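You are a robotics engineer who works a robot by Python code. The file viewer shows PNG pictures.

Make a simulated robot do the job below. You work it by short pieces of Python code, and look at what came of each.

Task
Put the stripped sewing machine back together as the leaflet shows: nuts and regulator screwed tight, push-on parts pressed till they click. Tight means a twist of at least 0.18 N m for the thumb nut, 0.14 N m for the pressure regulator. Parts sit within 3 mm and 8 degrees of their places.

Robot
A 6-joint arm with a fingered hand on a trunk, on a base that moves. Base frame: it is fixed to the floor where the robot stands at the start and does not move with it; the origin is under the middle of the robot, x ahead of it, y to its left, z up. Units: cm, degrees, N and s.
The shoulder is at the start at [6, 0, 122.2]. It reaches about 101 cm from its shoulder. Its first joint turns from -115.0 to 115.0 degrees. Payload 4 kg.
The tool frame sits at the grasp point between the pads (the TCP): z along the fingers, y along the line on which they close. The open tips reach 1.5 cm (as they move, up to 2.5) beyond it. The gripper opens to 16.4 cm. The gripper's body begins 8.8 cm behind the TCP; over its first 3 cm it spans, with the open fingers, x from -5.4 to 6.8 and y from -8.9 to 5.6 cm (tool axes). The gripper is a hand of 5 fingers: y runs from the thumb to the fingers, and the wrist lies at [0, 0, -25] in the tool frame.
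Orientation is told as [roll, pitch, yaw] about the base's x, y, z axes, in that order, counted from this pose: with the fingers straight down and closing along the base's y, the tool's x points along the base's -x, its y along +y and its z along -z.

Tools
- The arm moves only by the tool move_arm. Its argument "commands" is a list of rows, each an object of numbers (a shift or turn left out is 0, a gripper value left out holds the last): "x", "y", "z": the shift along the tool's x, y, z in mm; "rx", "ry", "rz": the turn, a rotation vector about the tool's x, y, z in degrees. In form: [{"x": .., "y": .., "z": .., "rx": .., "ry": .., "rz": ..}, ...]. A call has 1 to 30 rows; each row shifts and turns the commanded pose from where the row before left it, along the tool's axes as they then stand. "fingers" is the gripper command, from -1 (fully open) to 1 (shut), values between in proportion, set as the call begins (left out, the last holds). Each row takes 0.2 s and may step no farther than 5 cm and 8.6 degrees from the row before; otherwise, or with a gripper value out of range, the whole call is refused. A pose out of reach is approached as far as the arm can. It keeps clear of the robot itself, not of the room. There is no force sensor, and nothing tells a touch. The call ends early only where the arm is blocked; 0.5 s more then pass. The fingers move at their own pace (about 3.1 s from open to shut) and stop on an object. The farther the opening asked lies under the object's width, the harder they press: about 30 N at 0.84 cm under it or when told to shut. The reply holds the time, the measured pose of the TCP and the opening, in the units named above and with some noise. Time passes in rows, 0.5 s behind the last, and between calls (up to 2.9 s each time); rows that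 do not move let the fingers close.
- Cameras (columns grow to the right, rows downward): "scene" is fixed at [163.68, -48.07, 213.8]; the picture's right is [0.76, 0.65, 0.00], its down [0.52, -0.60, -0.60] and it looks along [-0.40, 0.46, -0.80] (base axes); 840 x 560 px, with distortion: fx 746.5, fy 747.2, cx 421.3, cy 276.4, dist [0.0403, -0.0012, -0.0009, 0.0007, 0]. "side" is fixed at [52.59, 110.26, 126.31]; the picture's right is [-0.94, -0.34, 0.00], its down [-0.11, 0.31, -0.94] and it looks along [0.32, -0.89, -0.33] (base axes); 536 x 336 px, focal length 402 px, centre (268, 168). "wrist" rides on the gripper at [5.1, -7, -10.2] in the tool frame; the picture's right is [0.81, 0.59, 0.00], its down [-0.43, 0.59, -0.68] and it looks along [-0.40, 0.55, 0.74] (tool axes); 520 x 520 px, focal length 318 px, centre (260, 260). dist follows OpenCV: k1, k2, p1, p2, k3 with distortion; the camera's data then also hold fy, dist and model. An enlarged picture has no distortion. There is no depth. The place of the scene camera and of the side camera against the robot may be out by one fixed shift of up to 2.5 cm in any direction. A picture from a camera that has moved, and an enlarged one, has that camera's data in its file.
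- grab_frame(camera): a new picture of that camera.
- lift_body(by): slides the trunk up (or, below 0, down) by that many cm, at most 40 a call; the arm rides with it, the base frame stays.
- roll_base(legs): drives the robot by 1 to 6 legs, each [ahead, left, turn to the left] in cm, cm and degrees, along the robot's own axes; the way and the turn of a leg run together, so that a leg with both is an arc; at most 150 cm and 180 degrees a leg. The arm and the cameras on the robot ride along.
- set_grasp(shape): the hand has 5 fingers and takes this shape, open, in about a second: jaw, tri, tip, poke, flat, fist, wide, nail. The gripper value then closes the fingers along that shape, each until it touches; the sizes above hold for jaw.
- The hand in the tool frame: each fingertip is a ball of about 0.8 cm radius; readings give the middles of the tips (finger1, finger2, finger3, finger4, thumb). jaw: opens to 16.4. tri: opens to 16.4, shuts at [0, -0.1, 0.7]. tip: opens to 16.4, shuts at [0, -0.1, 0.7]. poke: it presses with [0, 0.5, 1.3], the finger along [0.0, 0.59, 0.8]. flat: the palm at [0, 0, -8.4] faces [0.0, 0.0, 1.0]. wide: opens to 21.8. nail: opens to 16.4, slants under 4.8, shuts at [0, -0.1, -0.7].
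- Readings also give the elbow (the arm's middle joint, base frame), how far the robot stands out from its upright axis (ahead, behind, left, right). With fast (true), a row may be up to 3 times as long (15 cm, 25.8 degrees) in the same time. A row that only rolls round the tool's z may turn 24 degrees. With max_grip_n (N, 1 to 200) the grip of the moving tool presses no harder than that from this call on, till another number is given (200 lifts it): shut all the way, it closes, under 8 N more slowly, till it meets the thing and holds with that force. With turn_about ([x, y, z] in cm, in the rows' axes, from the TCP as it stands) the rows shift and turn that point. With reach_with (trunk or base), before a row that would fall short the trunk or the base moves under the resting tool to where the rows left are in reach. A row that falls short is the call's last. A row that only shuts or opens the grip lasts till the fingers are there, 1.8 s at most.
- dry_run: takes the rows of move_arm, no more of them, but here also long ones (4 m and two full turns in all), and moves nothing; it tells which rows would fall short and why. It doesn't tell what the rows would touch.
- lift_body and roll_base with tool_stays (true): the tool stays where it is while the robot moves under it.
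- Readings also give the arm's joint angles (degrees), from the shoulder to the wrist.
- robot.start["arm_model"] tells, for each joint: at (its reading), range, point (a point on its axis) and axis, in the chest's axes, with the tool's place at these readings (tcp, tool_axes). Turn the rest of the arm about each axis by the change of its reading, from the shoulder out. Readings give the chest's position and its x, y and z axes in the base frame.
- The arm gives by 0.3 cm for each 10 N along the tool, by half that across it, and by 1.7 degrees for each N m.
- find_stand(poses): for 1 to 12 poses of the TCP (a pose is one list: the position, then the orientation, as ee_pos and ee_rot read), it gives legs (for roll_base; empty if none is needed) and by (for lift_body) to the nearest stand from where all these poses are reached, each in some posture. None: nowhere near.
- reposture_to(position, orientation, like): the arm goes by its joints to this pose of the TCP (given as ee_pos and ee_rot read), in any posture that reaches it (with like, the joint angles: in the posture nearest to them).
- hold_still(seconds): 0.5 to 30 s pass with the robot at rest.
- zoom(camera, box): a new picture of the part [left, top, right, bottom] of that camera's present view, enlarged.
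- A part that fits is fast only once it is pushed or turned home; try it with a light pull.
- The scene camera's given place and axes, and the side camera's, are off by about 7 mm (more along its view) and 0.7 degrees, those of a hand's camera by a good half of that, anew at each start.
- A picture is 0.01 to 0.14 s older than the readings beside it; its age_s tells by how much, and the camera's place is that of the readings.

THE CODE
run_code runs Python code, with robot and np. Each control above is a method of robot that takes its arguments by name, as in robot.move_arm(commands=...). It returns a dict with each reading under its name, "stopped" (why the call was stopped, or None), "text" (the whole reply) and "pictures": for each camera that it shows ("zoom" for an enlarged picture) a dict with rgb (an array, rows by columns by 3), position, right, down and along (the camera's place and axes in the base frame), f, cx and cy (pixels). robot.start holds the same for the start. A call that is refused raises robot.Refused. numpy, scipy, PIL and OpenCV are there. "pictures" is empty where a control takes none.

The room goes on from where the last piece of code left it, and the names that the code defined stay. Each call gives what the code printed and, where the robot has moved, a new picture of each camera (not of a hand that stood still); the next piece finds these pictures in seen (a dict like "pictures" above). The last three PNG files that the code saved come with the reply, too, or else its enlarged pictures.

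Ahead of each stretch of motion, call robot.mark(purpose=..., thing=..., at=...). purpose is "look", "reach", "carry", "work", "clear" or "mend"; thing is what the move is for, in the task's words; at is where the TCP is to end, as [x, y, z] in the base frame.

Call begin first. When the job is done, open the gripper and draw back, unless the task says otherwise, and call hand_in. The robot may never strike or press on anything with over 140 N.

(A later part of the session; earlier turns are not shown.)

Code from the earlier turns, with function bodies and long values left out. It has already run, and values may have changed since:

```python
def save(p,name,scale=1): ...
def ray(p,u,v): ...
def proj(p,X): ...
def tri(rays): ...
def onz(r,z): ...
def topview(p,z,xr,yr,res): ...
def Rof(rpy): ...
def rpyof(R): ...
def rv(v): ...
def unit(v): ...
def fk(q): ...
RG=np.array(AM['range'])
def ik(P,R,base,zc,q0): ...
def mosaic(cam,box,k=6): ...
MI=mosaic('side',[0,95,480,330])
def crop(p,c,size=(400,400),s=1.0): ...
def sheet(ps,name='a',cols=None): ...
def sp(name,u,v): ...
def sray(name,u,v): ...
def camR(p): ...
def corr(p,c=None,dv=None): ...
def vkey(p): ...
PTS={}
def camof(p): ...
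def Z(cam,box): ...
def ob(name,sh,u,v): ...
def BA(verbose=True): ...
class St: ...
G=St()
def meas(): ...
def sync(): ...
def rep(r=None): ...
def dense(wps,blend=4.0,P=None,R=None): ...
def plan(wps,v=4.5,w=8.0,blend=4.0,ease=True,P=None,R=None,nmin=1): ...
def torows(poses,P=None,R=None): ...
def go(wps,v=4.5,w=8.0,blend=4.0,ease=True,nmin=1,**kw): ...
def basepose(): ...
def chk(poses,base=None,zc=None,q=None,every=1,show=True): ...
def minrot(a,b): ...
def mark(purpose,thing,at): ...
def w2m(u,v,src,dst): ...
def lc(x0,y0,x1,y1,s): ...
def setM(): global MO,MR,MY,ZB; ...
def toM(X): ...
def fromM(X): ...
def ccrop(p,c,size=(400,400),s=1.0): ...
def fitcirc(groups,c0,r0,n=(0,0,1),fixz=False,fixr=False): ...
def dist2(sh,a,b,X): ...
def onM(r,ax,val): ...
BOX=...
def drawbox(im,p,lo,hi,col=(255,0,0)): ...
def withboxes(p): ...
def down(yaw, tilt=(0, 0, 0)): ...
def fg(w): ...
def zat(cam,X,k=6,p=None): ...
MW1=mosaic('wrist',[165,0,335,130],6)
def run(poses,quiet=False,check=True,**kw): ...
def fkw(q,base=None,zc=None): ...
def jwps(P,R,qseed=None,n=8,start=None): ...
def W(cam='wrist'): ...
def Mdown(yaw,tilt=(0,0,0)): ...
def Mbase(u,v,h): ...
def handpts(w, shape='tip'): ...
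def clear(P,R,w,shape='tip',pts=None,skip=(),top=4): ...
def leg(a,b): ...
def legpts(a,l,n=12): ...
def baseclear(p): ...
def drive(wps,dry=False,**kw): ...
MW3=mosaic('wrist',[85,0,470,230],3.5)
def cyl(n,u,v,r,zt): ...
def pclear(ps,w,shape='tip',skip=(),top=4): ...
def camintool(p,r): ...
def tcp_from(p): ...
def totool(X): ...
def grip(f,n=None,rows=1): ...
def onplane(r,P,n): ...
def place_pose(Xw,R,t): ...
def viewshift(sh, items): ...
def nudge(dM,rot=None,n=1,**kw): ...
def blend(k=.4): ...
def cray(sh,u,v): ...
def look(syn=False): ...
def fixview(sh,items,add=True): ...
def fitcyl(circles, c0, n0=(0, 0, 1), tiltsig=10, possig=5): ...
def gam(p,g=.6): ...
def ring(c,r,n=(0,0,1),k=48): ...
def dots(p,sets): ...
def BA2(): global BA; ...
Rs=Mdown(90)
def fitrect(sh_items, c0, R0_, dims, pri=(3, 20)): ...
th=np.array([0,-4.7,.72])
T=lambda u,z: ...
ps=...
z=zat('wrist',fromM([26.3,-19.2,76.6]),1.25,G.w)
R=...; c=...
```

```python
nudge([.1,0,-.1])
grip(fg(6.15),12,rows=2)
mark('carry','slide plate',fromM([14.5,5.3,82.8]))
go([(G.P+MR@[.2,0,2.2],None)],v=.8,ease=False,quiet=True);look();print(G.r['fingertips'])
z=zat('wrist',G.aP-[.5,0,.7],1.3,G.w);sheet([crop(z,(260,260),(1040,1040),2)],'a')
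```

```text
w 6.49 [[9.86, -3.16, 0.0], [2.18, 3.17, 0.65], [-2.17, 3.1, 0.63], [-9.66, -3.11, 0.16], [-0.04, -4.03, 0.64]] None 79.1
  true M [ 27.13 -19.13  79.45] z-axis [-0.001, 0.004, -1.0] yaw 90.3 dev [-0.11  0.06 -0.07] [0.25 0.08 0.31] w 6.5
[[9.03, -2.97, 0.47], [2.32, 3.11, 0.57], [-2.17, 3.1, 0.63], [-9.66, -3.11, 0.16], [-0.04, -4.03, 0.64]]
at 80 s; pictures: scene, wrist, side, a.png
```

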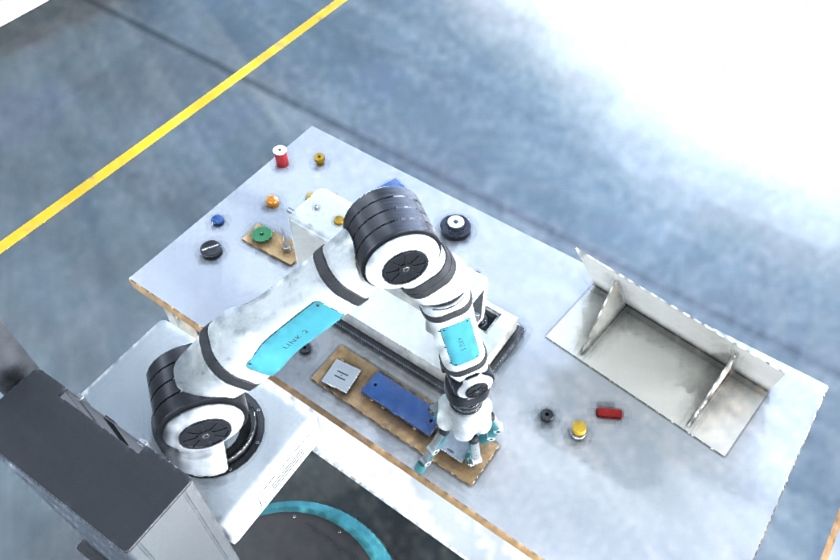

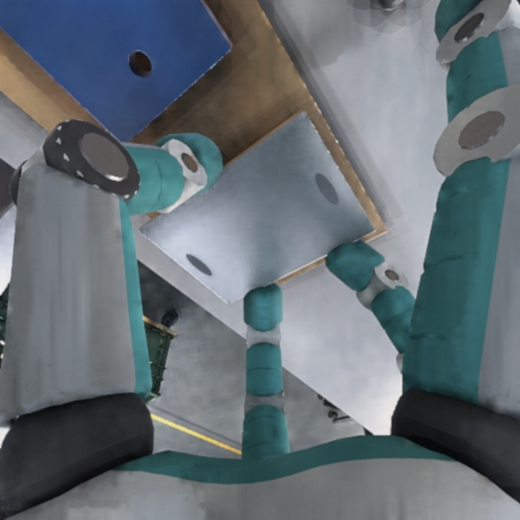

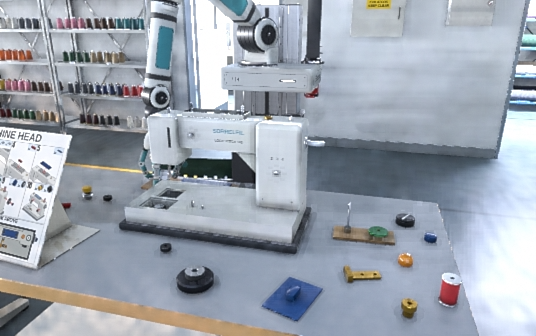

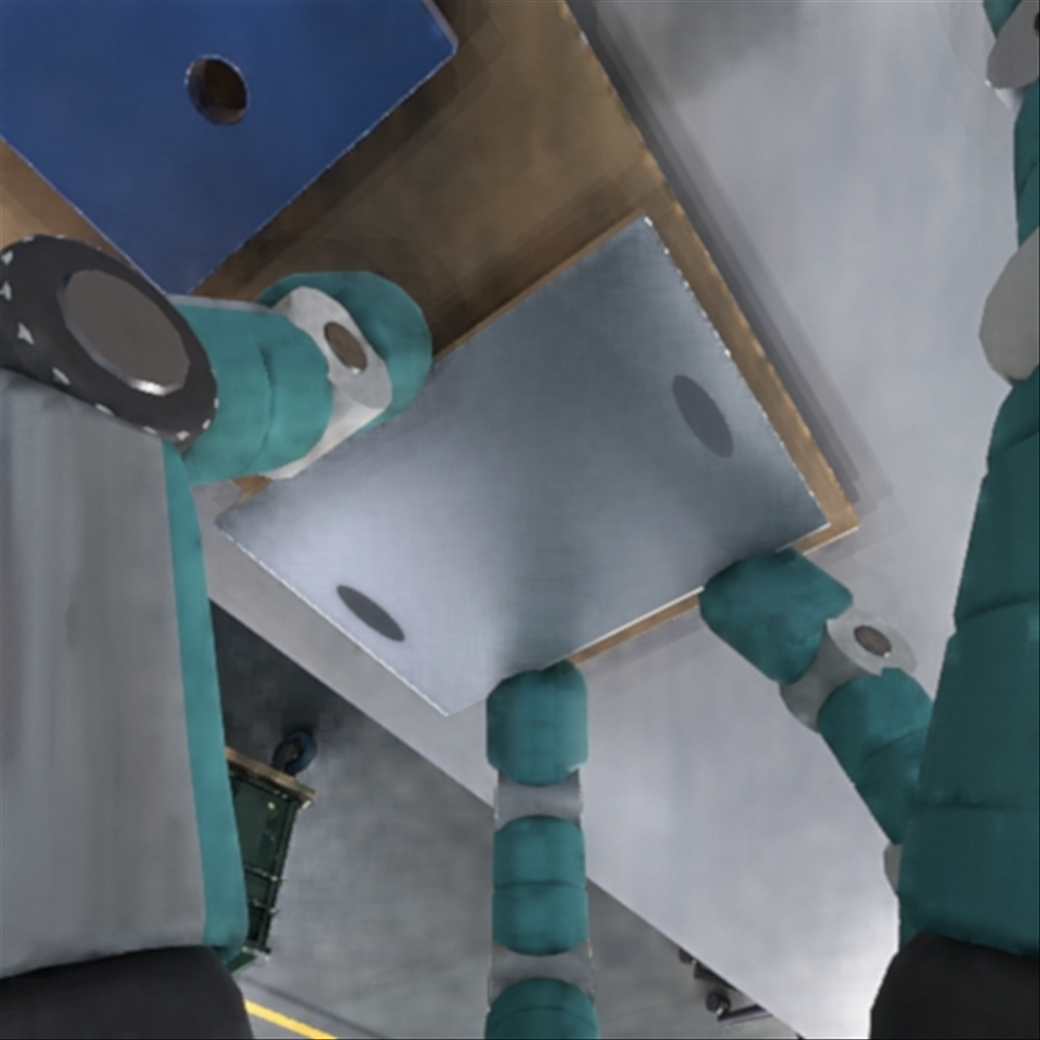

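```python
c,R=fitrect([('a',(646,218),(-1,1)),('a',(830,524),(1,1)),('a',(447,716),(1,-1)),('a',(216,525),(-1,-1))],G.aP-[0,0,.6],MR,(5.96,8.16))
tp=totool(c);Rp=G.aR.T@R;print(tp,Rp.round(3).tolist())
blend(.4)
BOX.pop('splate',None);BOX['cover']=([4,-21.7,75.5],[21,-16.1,77.15])
SLC=np.mean([toM(PTS[k]) for k in('slFL','slBL','slBR')],0);SLC=np.array([14.475,5.71,ZB]);
def platepose(c_M,tilt,yawp,tp,Rp):
    Rw=MR@rv([-tilt,0,0])@rv([0,0,yawp]);Rt=Rw@Rp.T;return place_pose(fromM(c_M),Rt,tp),Rt
Pf,Rf=platepose([14.475,5.71,82.3],5.0,-90,tp,Rp);print(toM(Pf),Rf[:,2]@MR,Rf[:,0]@MR)
ps=plan([(fromM([28,-19.5,108]),Mdown(80),8),(fromM([18,2,114]),Mdown(40),8),(fromM([14.5,10.5,108]),Mdown(12,(-4,0,0)),6),(fromM([14.5,8.5,94]),Rf,5),(Pf+MR@[0,1.5,3.6],Rf,1),(Pf+MR@[0,.9,1.5],Rf)],v=4)
pclear(ps,6.5,'tip',top=6)
```

```text
rect c [ 26.68 -19.05  78.86] normal [-0.01, 0.01, 1.0] yaw -0.24 res 0.012
[ 0.09 -0.45  0.59] [[-0.01, 1.0, 0.014], [1.0, 0.01, -0.011], [-0.011, 0.014, -1.0]]
[14.39  5.31 82.92] [ 0.01 -0.08 -1.  ] [1.   0.01 0.01]
23 rows, ikerr 0.02 q end [ 11.  59.   0.  80.  -2.  46. 172.] min [10.  9.  0. 73. -2. 14. 57.] max [ 36.  59.   0. 127.   0.  68. 172.] [(0.93, 'head', 'f3', 22), (0.99, 'head', 'f2', 22), (1.26, 'head', 'palm', 22), (1.39, 'leaflet', 'f1', 19), (1.7, 'bed', 'thumb', 22), (1.83, 'bed', 'f1', 0)]
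at 80 s; pictures: none, as the robot has not moved
```

```python
print(robot.dry_run(commands=torows(ps))['text'])
ps2=ps+[(ps[-1][0],rv([0,0,-2])@ps[-1][1])]
print(robot.dry_run(commands=torows(ps2))['text'])
```

```text
every row is in reach
fingertips at the last pose, as now bent (base frame): [[121.7, 33.1, 84.0], [115.6, 26.4, 84.2], [111.2, 26.0, 84.2], [103.1, 31.3, 84.0], [112.6, 33.2, 83.7]]
every row is in reach
fingertips at the last pose, as now bent (base frame): [[121.8, 32.8, 84.0], [115.5, 26.3, 84.2], [111.1, 26.0, 84.2], [103.1, 31.7, 84.0], [112.8, 33.2, 83.7]]
at 80 s; pictures: scene, wrist, side
```

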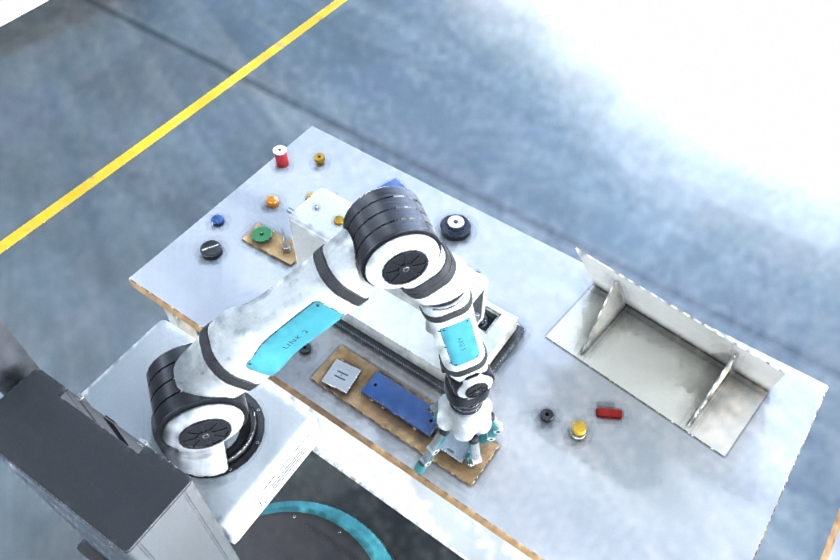

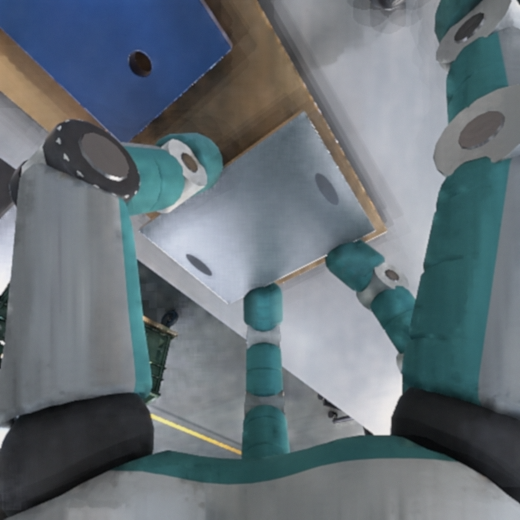

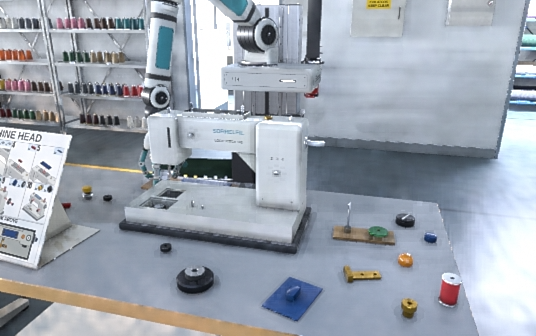

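```python
RG[6]=[-174,174]
run(ps);look();print(G.r['fingertips'])
z=zat('wrist',fromM([14.5,4.6,81.5]),1.25,G.w);sheet([crop(z,(260,260),(1040,1040),2)],'a')
```

```text
t 86.0 pos [112.84  29.42  84.66] rot [4.6, 0.5, -174.0] w 6.51 err [-0.2   0.14  0.24] [-0.26  0.24  0.12] q [10.8, 58.3, 0.0, 80.1, -1.7, 45.9, 171.4] stop None
  true M [14.16  6.48 84.64] z-axis [0.01, -0.079, -0.997] yaw 0.8 dev [-0.23  0.28  0.22] [-0.16  0.24  0.11] w 6.51
[[8.87, -2.9, 0.49], [2.32, 3.11, 0.57], [-2.28, 3.04, 0.58], [-9.82, -3.21, 0.27], [-0.04, -4.03, 0.64]]
at 86 s; pictures: scene, wrist, side, a.png
```

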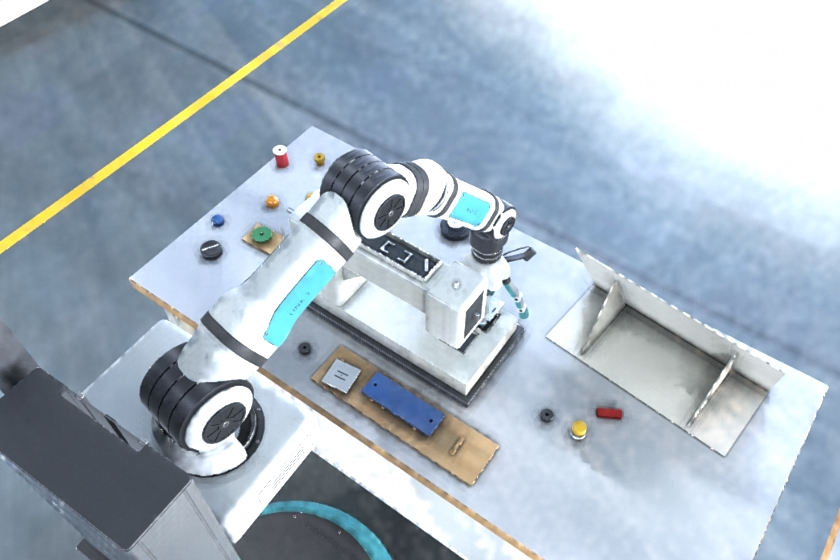

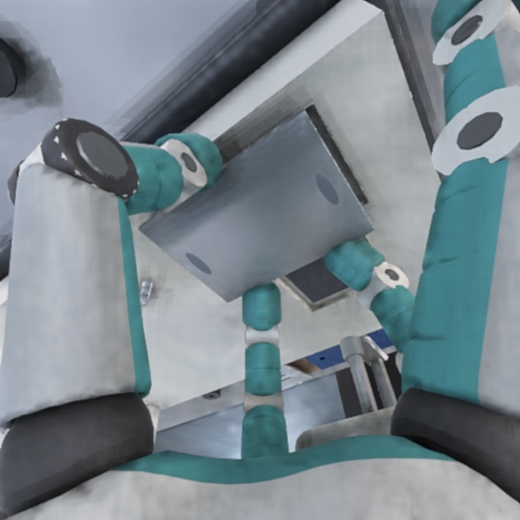

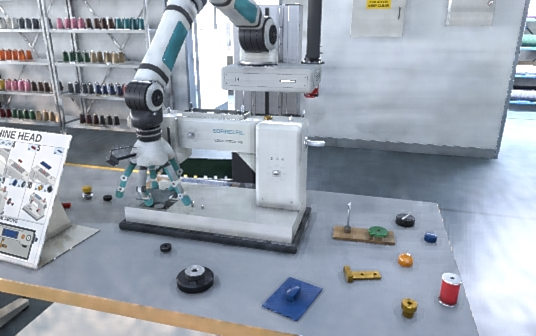

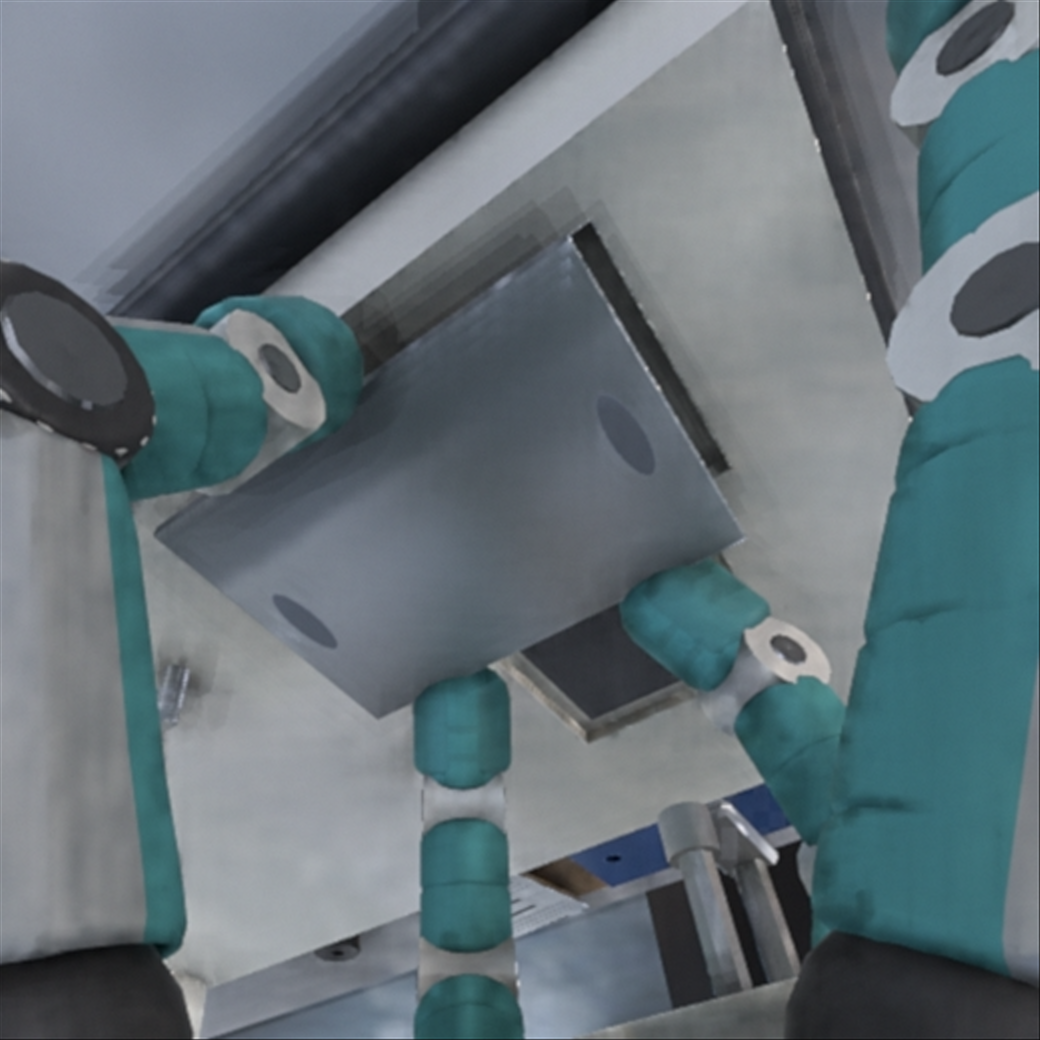

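```python
fixview('a',[('slFL',(592,222)),('slBL',(732,468)),('npBR',(588,742))])
c,R=fitrect([('a',(571,238),(1,1)),('a',(745,538),(1,-1)),('a',(378,719),(-1,-1)),('a',(155,534),(-1,1))],G.aP-[0,0,.6],MR,(8.16,5.96))
tp=totool(c);Rp=G.aR.T@R;print(tp)
X=fromM([14.5,6,82.3]);b=zat('side',X,6);a=zat('scene',X,6)
def rectpts(c,R,d,n=8):
    return np.array([c+R@np.array([sx*d[0]/2,sy*d[1]/2,0]) for t in np.linspace(-1,1,n) for sx,sy in((t,1),(t,-1),(1,t),(-1,t))])
sets=[rectpts(c,R,(8.16,5.96)),rectpts(fromM(SLC),MR,(8.28,6.06))]
sheet([dots(ccrop(b,X,(800,550),2.6),sets),dots(ccrop(a,X+MR@[2,0,0],(700,550),2.2),sets)],'b')
```

```text
view shift M [ 0.04 -0.03 -0.08] res 0.019
  tcp [14.2   6.45 84.56] dev [-0.19  0.24  0.14]
  rect c [14.29  6.91 83.9 ] normal [-0.003, 0.092, 0.996] yaw -0.08 res 0.010
[ 0.1  -0.51  0.63]
at 86 s; pictures: b.png
```

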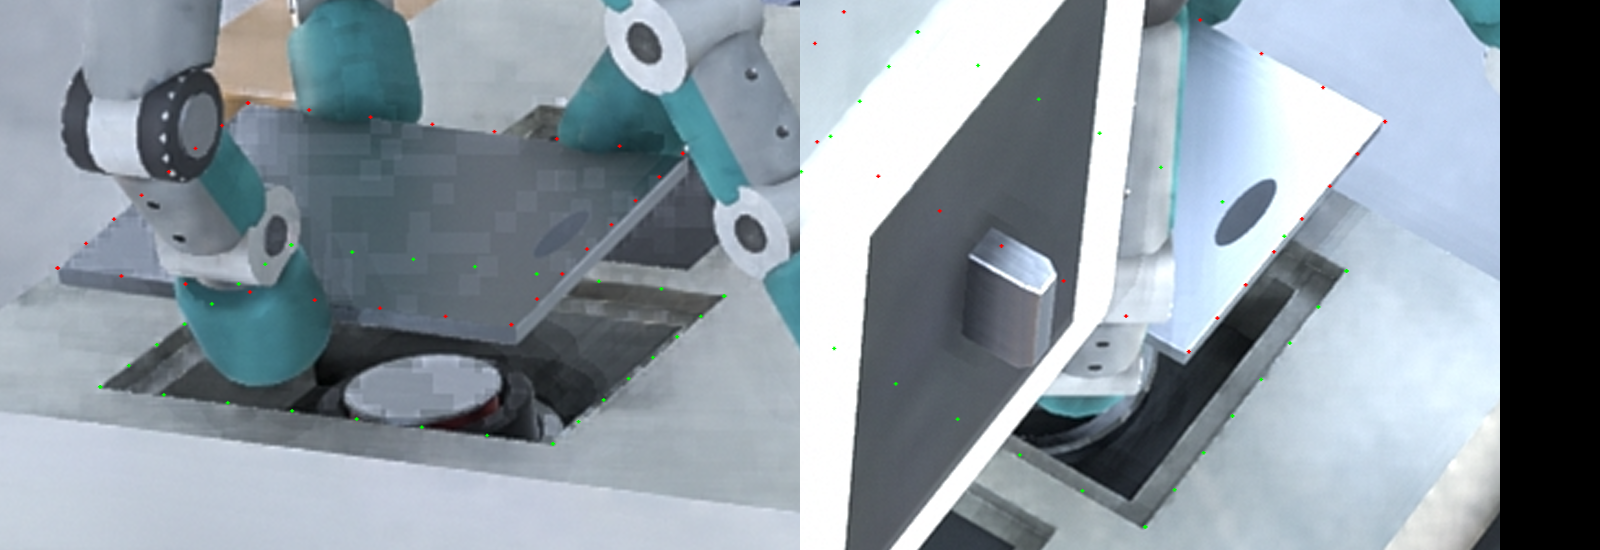

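```python
blend(1)
d=np.array([14.475,5.76,82.2])-toM(c);P1=G.P+MR@d
run(plan([(P1+MR@[0,.1,.6],G.R,.4),(P1,G.R)],v=.7,ease=False)+[(P1,G.R)]);look()
X=fromM([14.5,5.7,81.5]);b=zat('side',X,6);a=zat('scene',X,6);z=zat('wrist',X,1.3,G.w)
c=G.P+G.R@tp;R=G.R@Rp;sets=[rectpts(c,R,(8.16,5.96)),rectpts(fromM(SLC),MR,(8.28,6.06))]
sheet([dots(ccrop(b,X,(900,550),3.3),sets),dots(ccrop(a,X+MR@[3.5,0,0],(600,550),3),sets)],'b');print(toM(c))
```

```text
t 87.0 pos [113.22  28.51  83.02] rot [4.9, 0.5, -174.1] w 6.54 err [0.11 0.13 0.16] [-0.37 -0.01 -0.09] q [11.1, 59.3, 0.0, 81.2, -1.9, 44.0, 171.4] stop None
  true M [14.46  5.48 83.04] z-axis [0.01, -0.085, -0.996] yaw 0.7 dev [0.08 0.19 0.18] [-0.33  0.01 -0.11] w 6.54
[14.47  5.76 82.2 ]
at 87 s; pictures: scene, wrist, side, b.png
```

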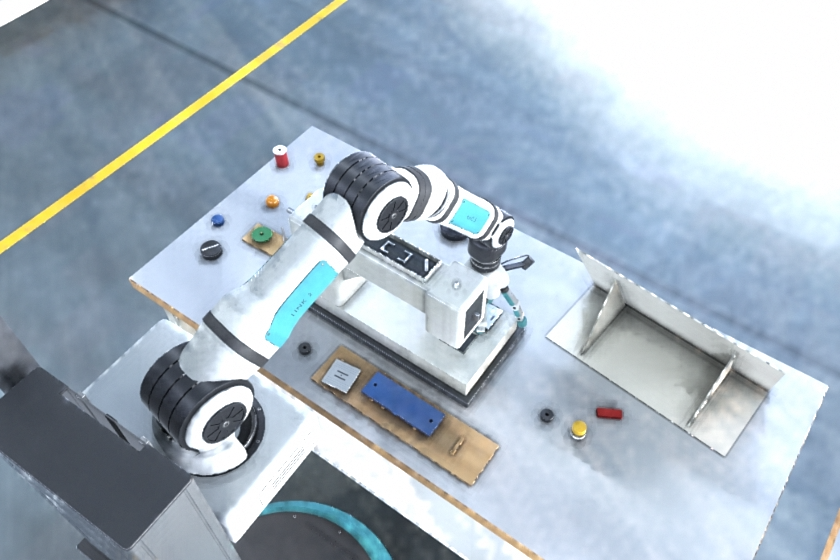

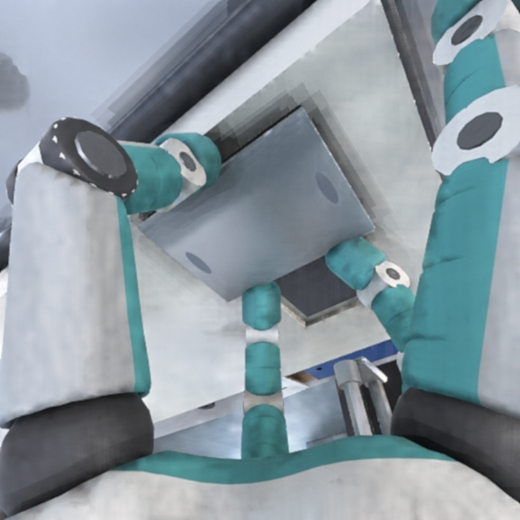

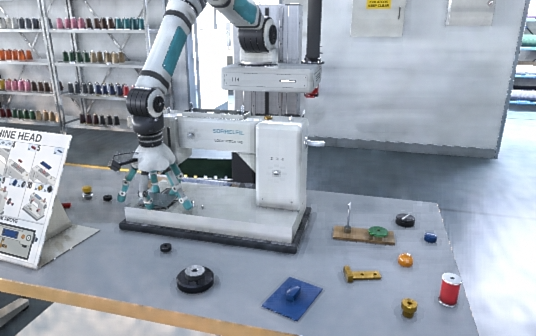

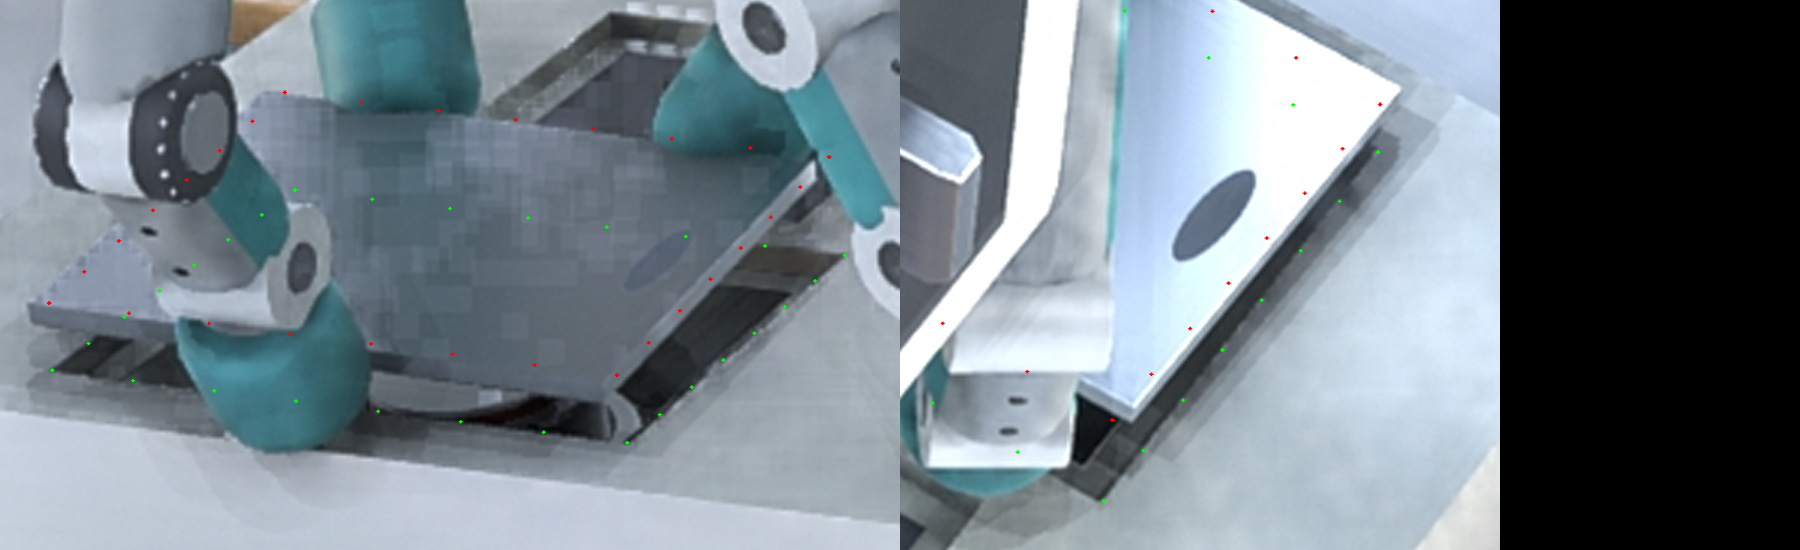

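```python
c2,R2=fitrect([('b',(29,305),(1,1)),('b',(603,385),(-1,1)),('b',(264,91),(1,-1)),('b',(1400,89),(1,1)),('b',(1131,409),(1,-1))],c,R,(8.16,5.96))
print(toM(c2)-toM(c))
X=fromM([17,0,94]);a=zat('scene',X,5);b=zat('side',X,4);sheet([crop(a,(420,280),(840,560)),crop(b,(268,168),(750,560),1.5)],'a')
```

```text
rect c [14.6   5.97 82.2 ] normal [-0.022, 0.092, 0.996] yaw 0.34 res 0.035
[0.12 0.21 0.  ]
at 87 s; pictures: a.png
```

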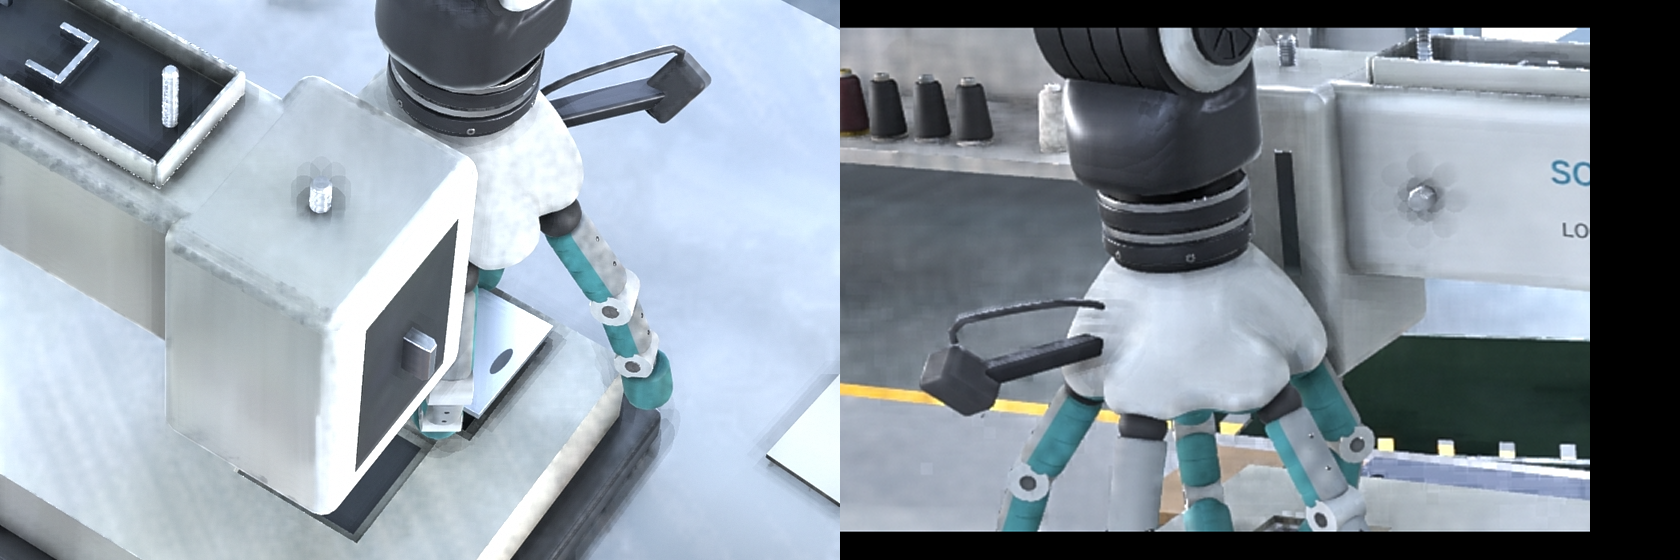

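```python
def about(dM,rotM,pt):
    Rr=rv(MR@np.array(rotM,float));return pt+Rr@(G.P-pt)+MR@np.array(dM,float),Rr@G.R
P1,R1=about([-.12,-.2,.03],[-.8,.3,0],c);run([(P1,R1),(P1,R1)]);look()
X=fromM([14.5,5.7,81.5]);b=zat('side',X,6);a=zat('scene',X,6);z=zat('wrist',X,1.3,G.w)
sheet([ccrop(b,X,(900,550),3.3),ccrop(a,X+MR@[3.5,0,0],(600,550),3)],'b');sheet([crop(z,(260,260),(1040,1040),2)],'a')
```

```text
t 87.8 pos [113.21  28.49  83.02] rot [4.9, 0.5, -174.2] w 6.54 err [0.2  0.31 0.12] [ 0.45 -0.24 -0.19] q [11.1, 59.1, 0.0, 81.5, -1.9, 44.0, 171.5] stop None
  true M [14.45  5.46 83.05] z-axis [0.01, -0.085, -0.996] yaw 0.6 dev [0.19 0.35 0.15] [ 0.43 -0.28 -0.16] w 6.54
at 88 s; pictures: scene, wrist, side, b.png, a.png
```

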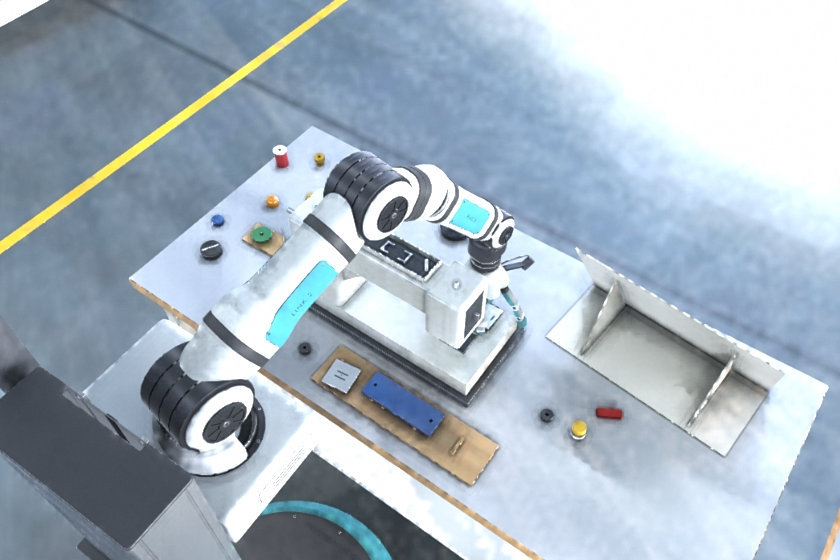

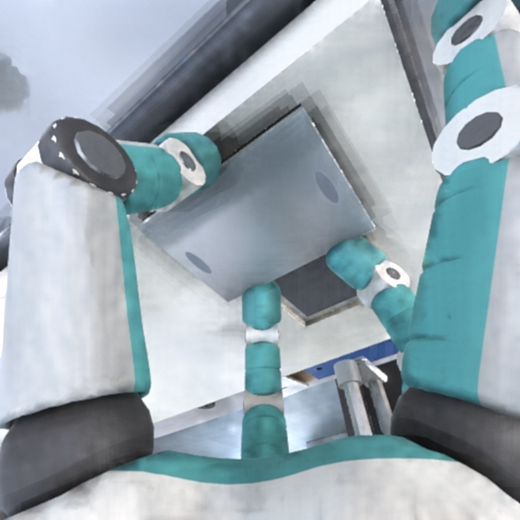

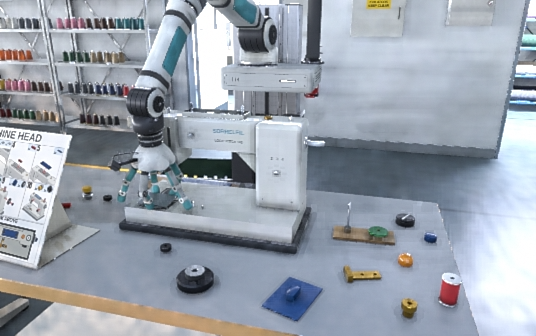

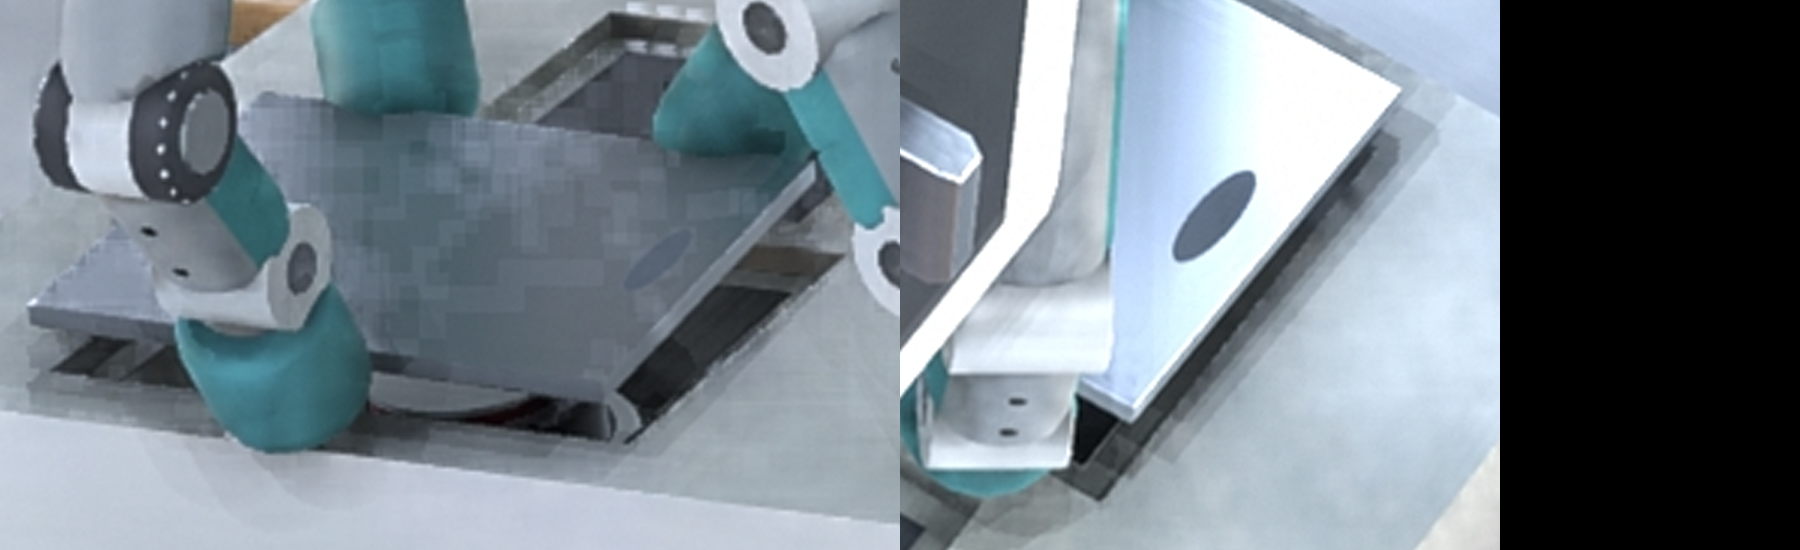

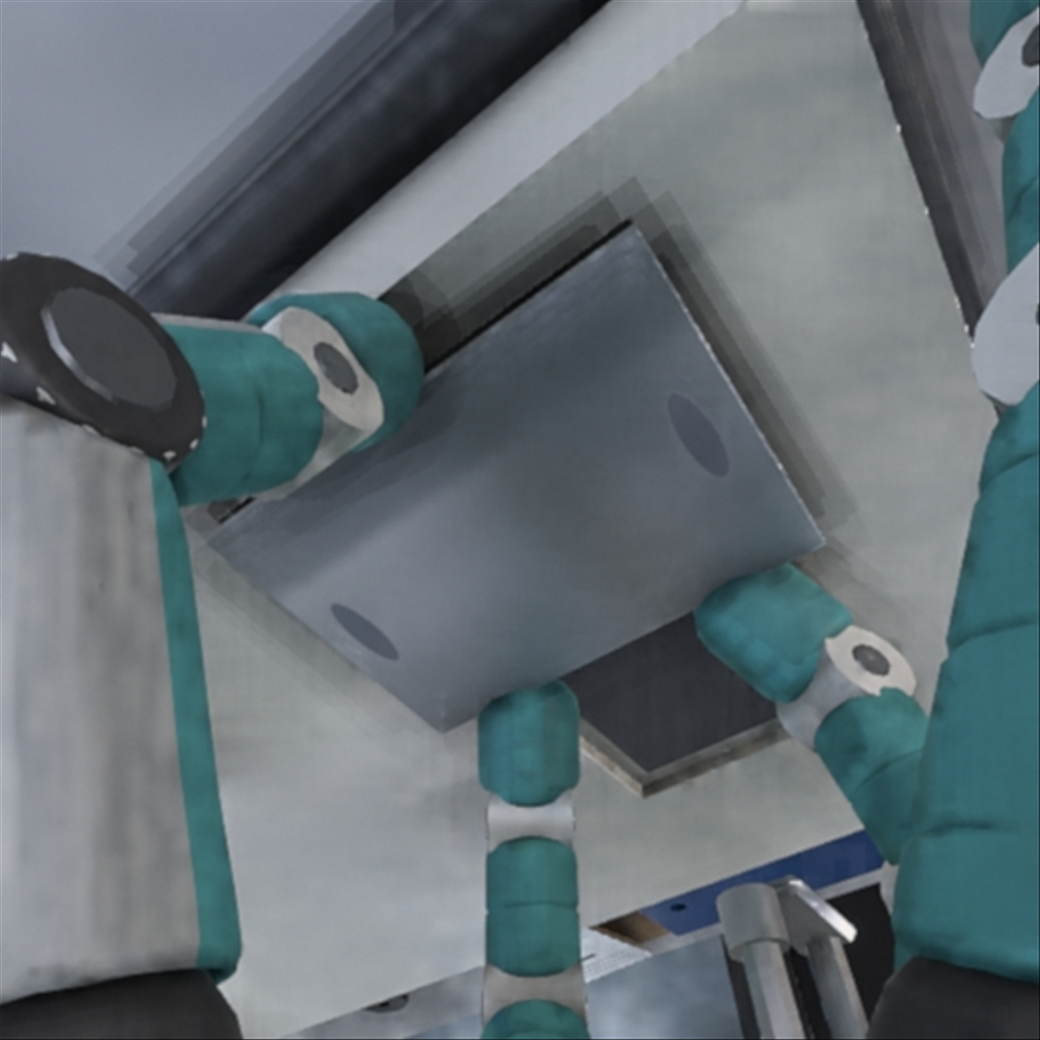

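```python
nudge([-.12,-.2,.05],n=2);look();print(G.r['joint angles'])
X=fromM([14.5,5.7,81.5]);b=zat('side',X,6);a=zat('scene',X,6)
sheet([ccrop(b,X,(900,550),3.3),ccrop(a,X+MR@[3.5,0,0],(600,550),3)],'b')
```

```text
true M [14.43  5.45 83.05] z-axis [0.009, -0.086, -0.996] yaw 0.6 dev [0.29 0.54 0.1 ] [ 0.36 -0.24 -0.15] w 6.53
[11.1, 59.0, 0.0, 81.6, -1.9, 44.0, 171.5]
at 88 s; pictures: scene, wrist, side, b.png
```

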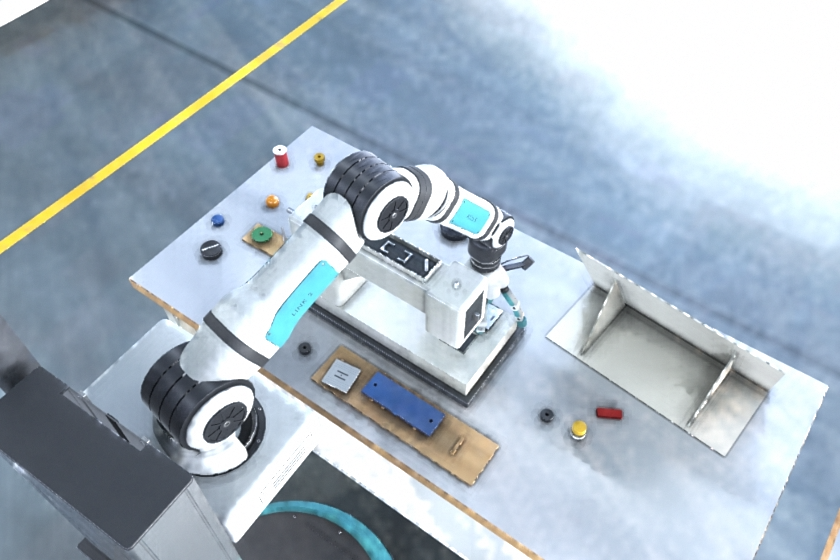

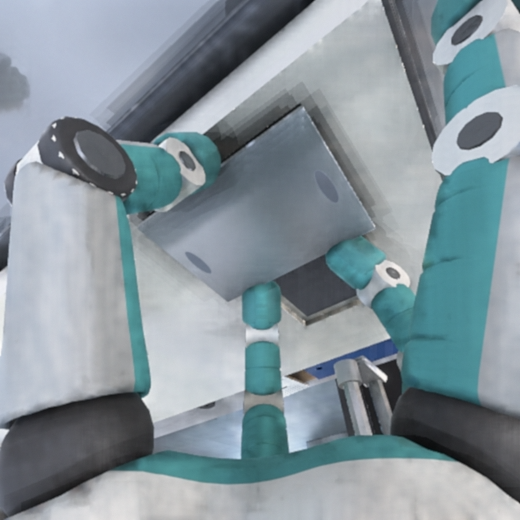

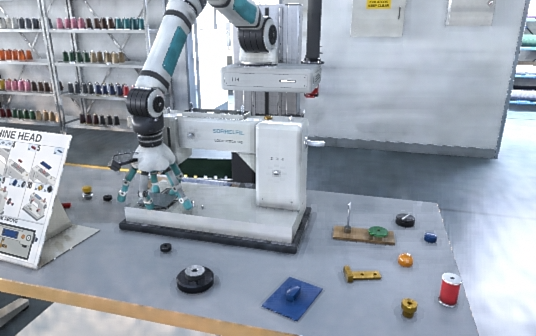

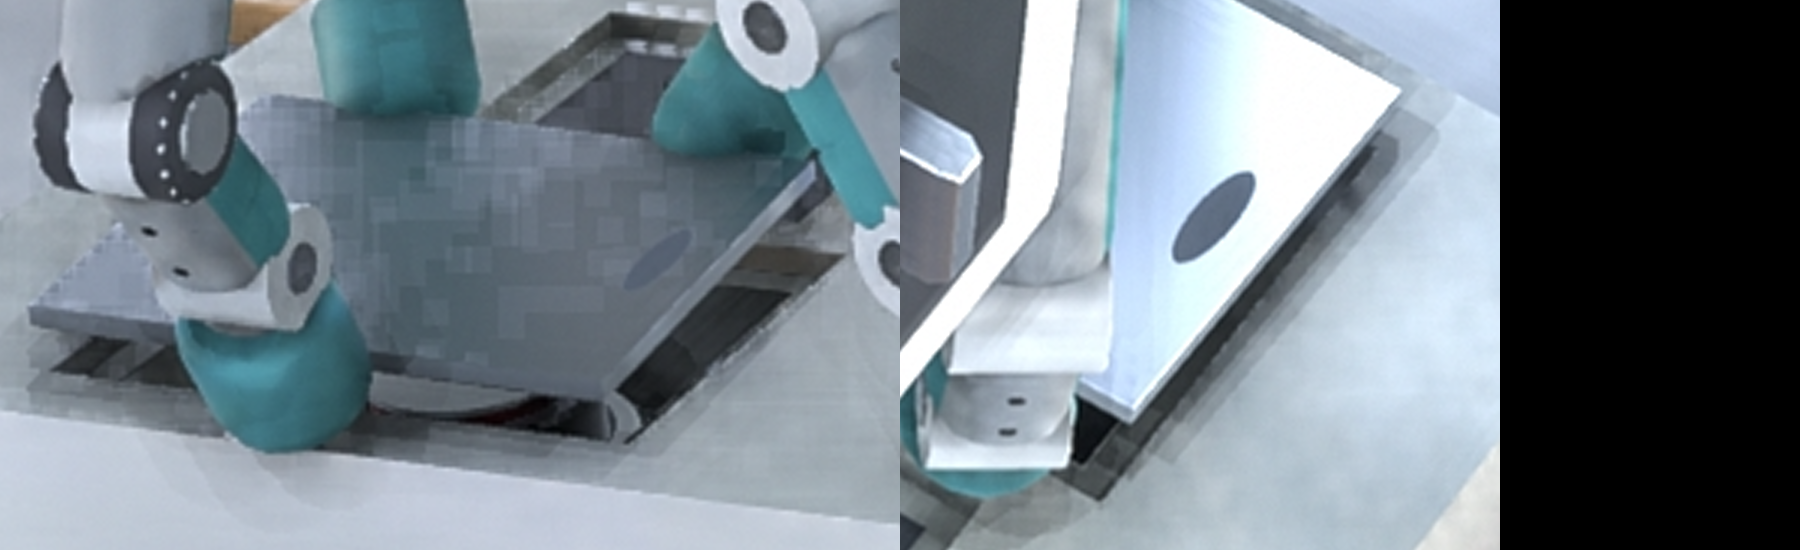

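```python
mark('mend','slide plate',G.P+MR@[.25,.7,0])
nudge([.25,.75,0],n=2);look()
mw=ccrop(MW1,fromM([13,0,97]),(500,500),1.3);mi=ccrop(MI,fromM([13,0,97]),(500,500),1.8);sheet([mw,mi,ccrop(MW3,fromM([15,-4,103]),(500,500),.7)],'a')
```

```text
true M [14.43  5.49 83.06] z-axis [0.009, -0.087, -0.996] yaw 0.6 dev [ 0.04 -0.17  0.11] [ 0.36 -0.26 -0.14] w 6.53
at 89 s; pictures: scene, wrist, side, a.png
```

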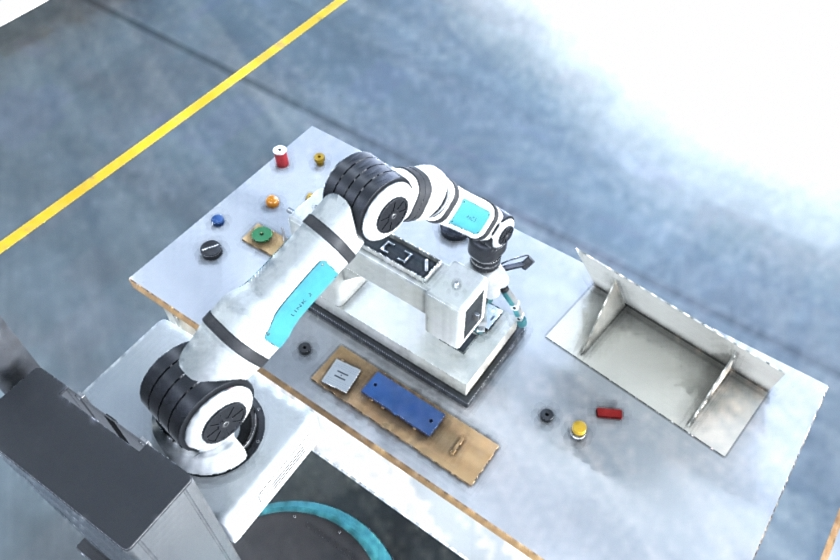

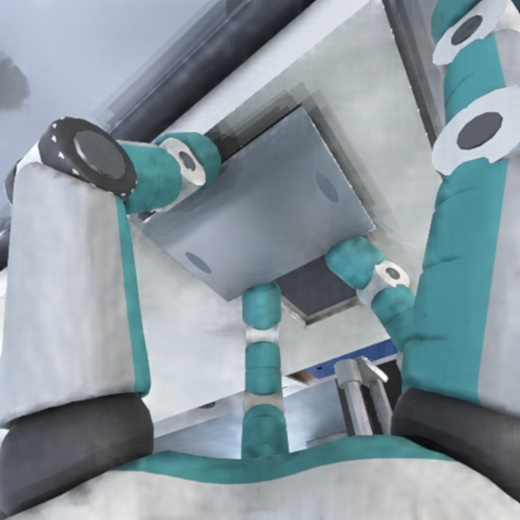

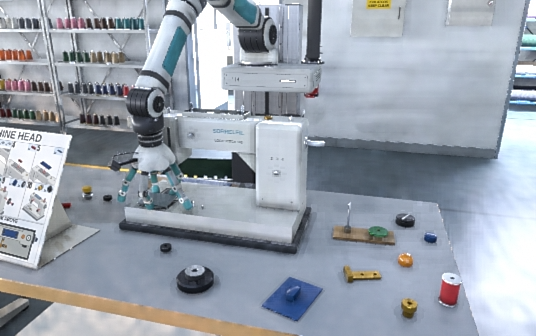

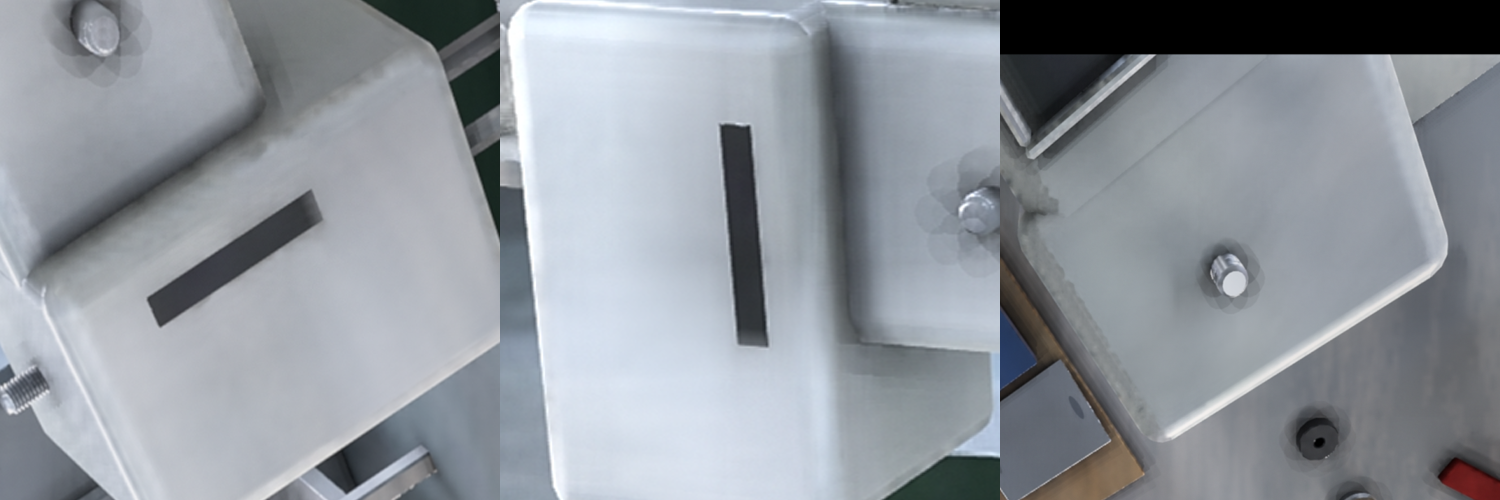

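```python
for a_,b_ in [((147,298),(750,125)),((160,327),(720,124)),((312,190),(769,346)),((323,220),(738,346))]: print(toM(tri([cray('a',*a_),cray('a',*b_)])[0]),end=' ')
print();print('top face edge',[toM(onz(cray('a',*uv),102.4)) for uv in[(1394,60),(1440,215),(1400,300),(1200,425)]])
th=G.aP+G.aR@G.r['fingertips'][4];print('tips',[toM(G.aP+G.aR@t) for t in G.r['fingertips']])
print('thumb bottom',onM(cray('b',283,452),1,toM(th)[1]+.3))
X=th-[0,0,.5];b=zat('side',X,6);a=zat('scene',X,6);z=zat('wrist',X,3,G.w)
X4=G.aP+G.aR@G.r['fingertips'][3]
sheet([ccrop(b,X,(500,400),4),ccrop(zat('side',X4,6),X4,(500,400),4),crop(z,(260,260),(500,400),1)],'c')
```

```text
[ 11.56   2.11 100.71] [ 12.22   2.34 100.76] [11.94  1.37 95.1 ] [12.33  2.16 95.33] 
top face edge [array([ 13.45,   0.6 , 102.4 ]), array([ 17.37,   0.54, 102.4 ]), array([ 18.86,  -1.02, 102.4 ]), array([ 18.86,  -7.41, 102.4 ])]
tips [array([23.27,  8.43, 82.4 ]), array([16.75,  2.47, 82.84]), array([12.33,  2.44, 82.73]), array([ 4.61,  8.59, 82.6 ]), array([14.38,  9.55, 82.01])]
thumb bottom [14.61  9.85 80.82]
at 89 s; pictures: c.png
```

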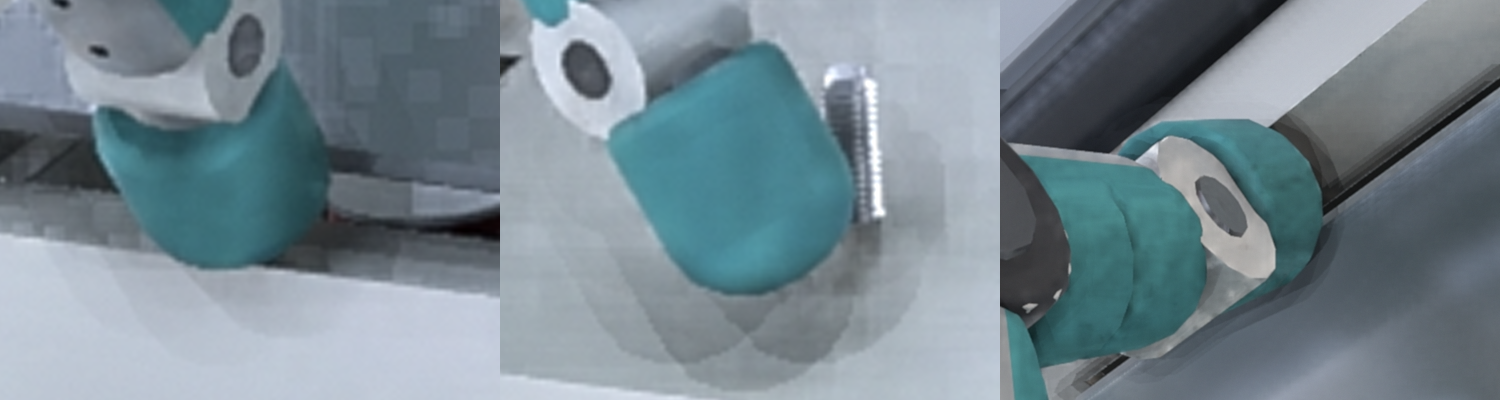

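```python
mark('carry','slide plate',fromM([14.4,5.3,83.3]))
P1=place_pose(fromM([14.475,5.76,82.62]),G.R,tp);R1=rv(MR@[-.5,-.2,0])@G.R;P1=place_pose(fromM([14.475,5.77,82.65]),R1,tp)
run([(G.P+[0,0,.5],G.R),(P1+[0,0,.1],R1),(P1,R1)]);look()
X=fromM([14.5,5.7,81.5]);b=zat('side',X,6);a=zat('scene',X,6);z=zat('wrist',X,1.3,G.w)
sheet([ccrop(b,X,(900,550),3.3),ccrop(a,X+MR@[3.5,0,0],(600,550),3)],'b');sheet([crop(z,(260,260),(1040,1040),2)],'a')
```

```text
t 89.8 pos [113.27  28.48  83.28] rot [6.1, 0.5, -174.2] w 6.53 err [ 0.16  0.08 -0.05] [-0.26 -0.12 -0.2 ] q [11.1, 59.5, 0.0, 80.2, -2.1, 46.1, 171.7] stop None
  true M [14.61  5.4  83.18] z-axis [0.01, -0.105, -0.994] yaw 0.6 dev [ 0.23  0.08 -0.15] [-0.23 -0.11 -0.2 ] w 6.53
at 90 s; pictures: scene, wrist, side, b.png, a.png
```

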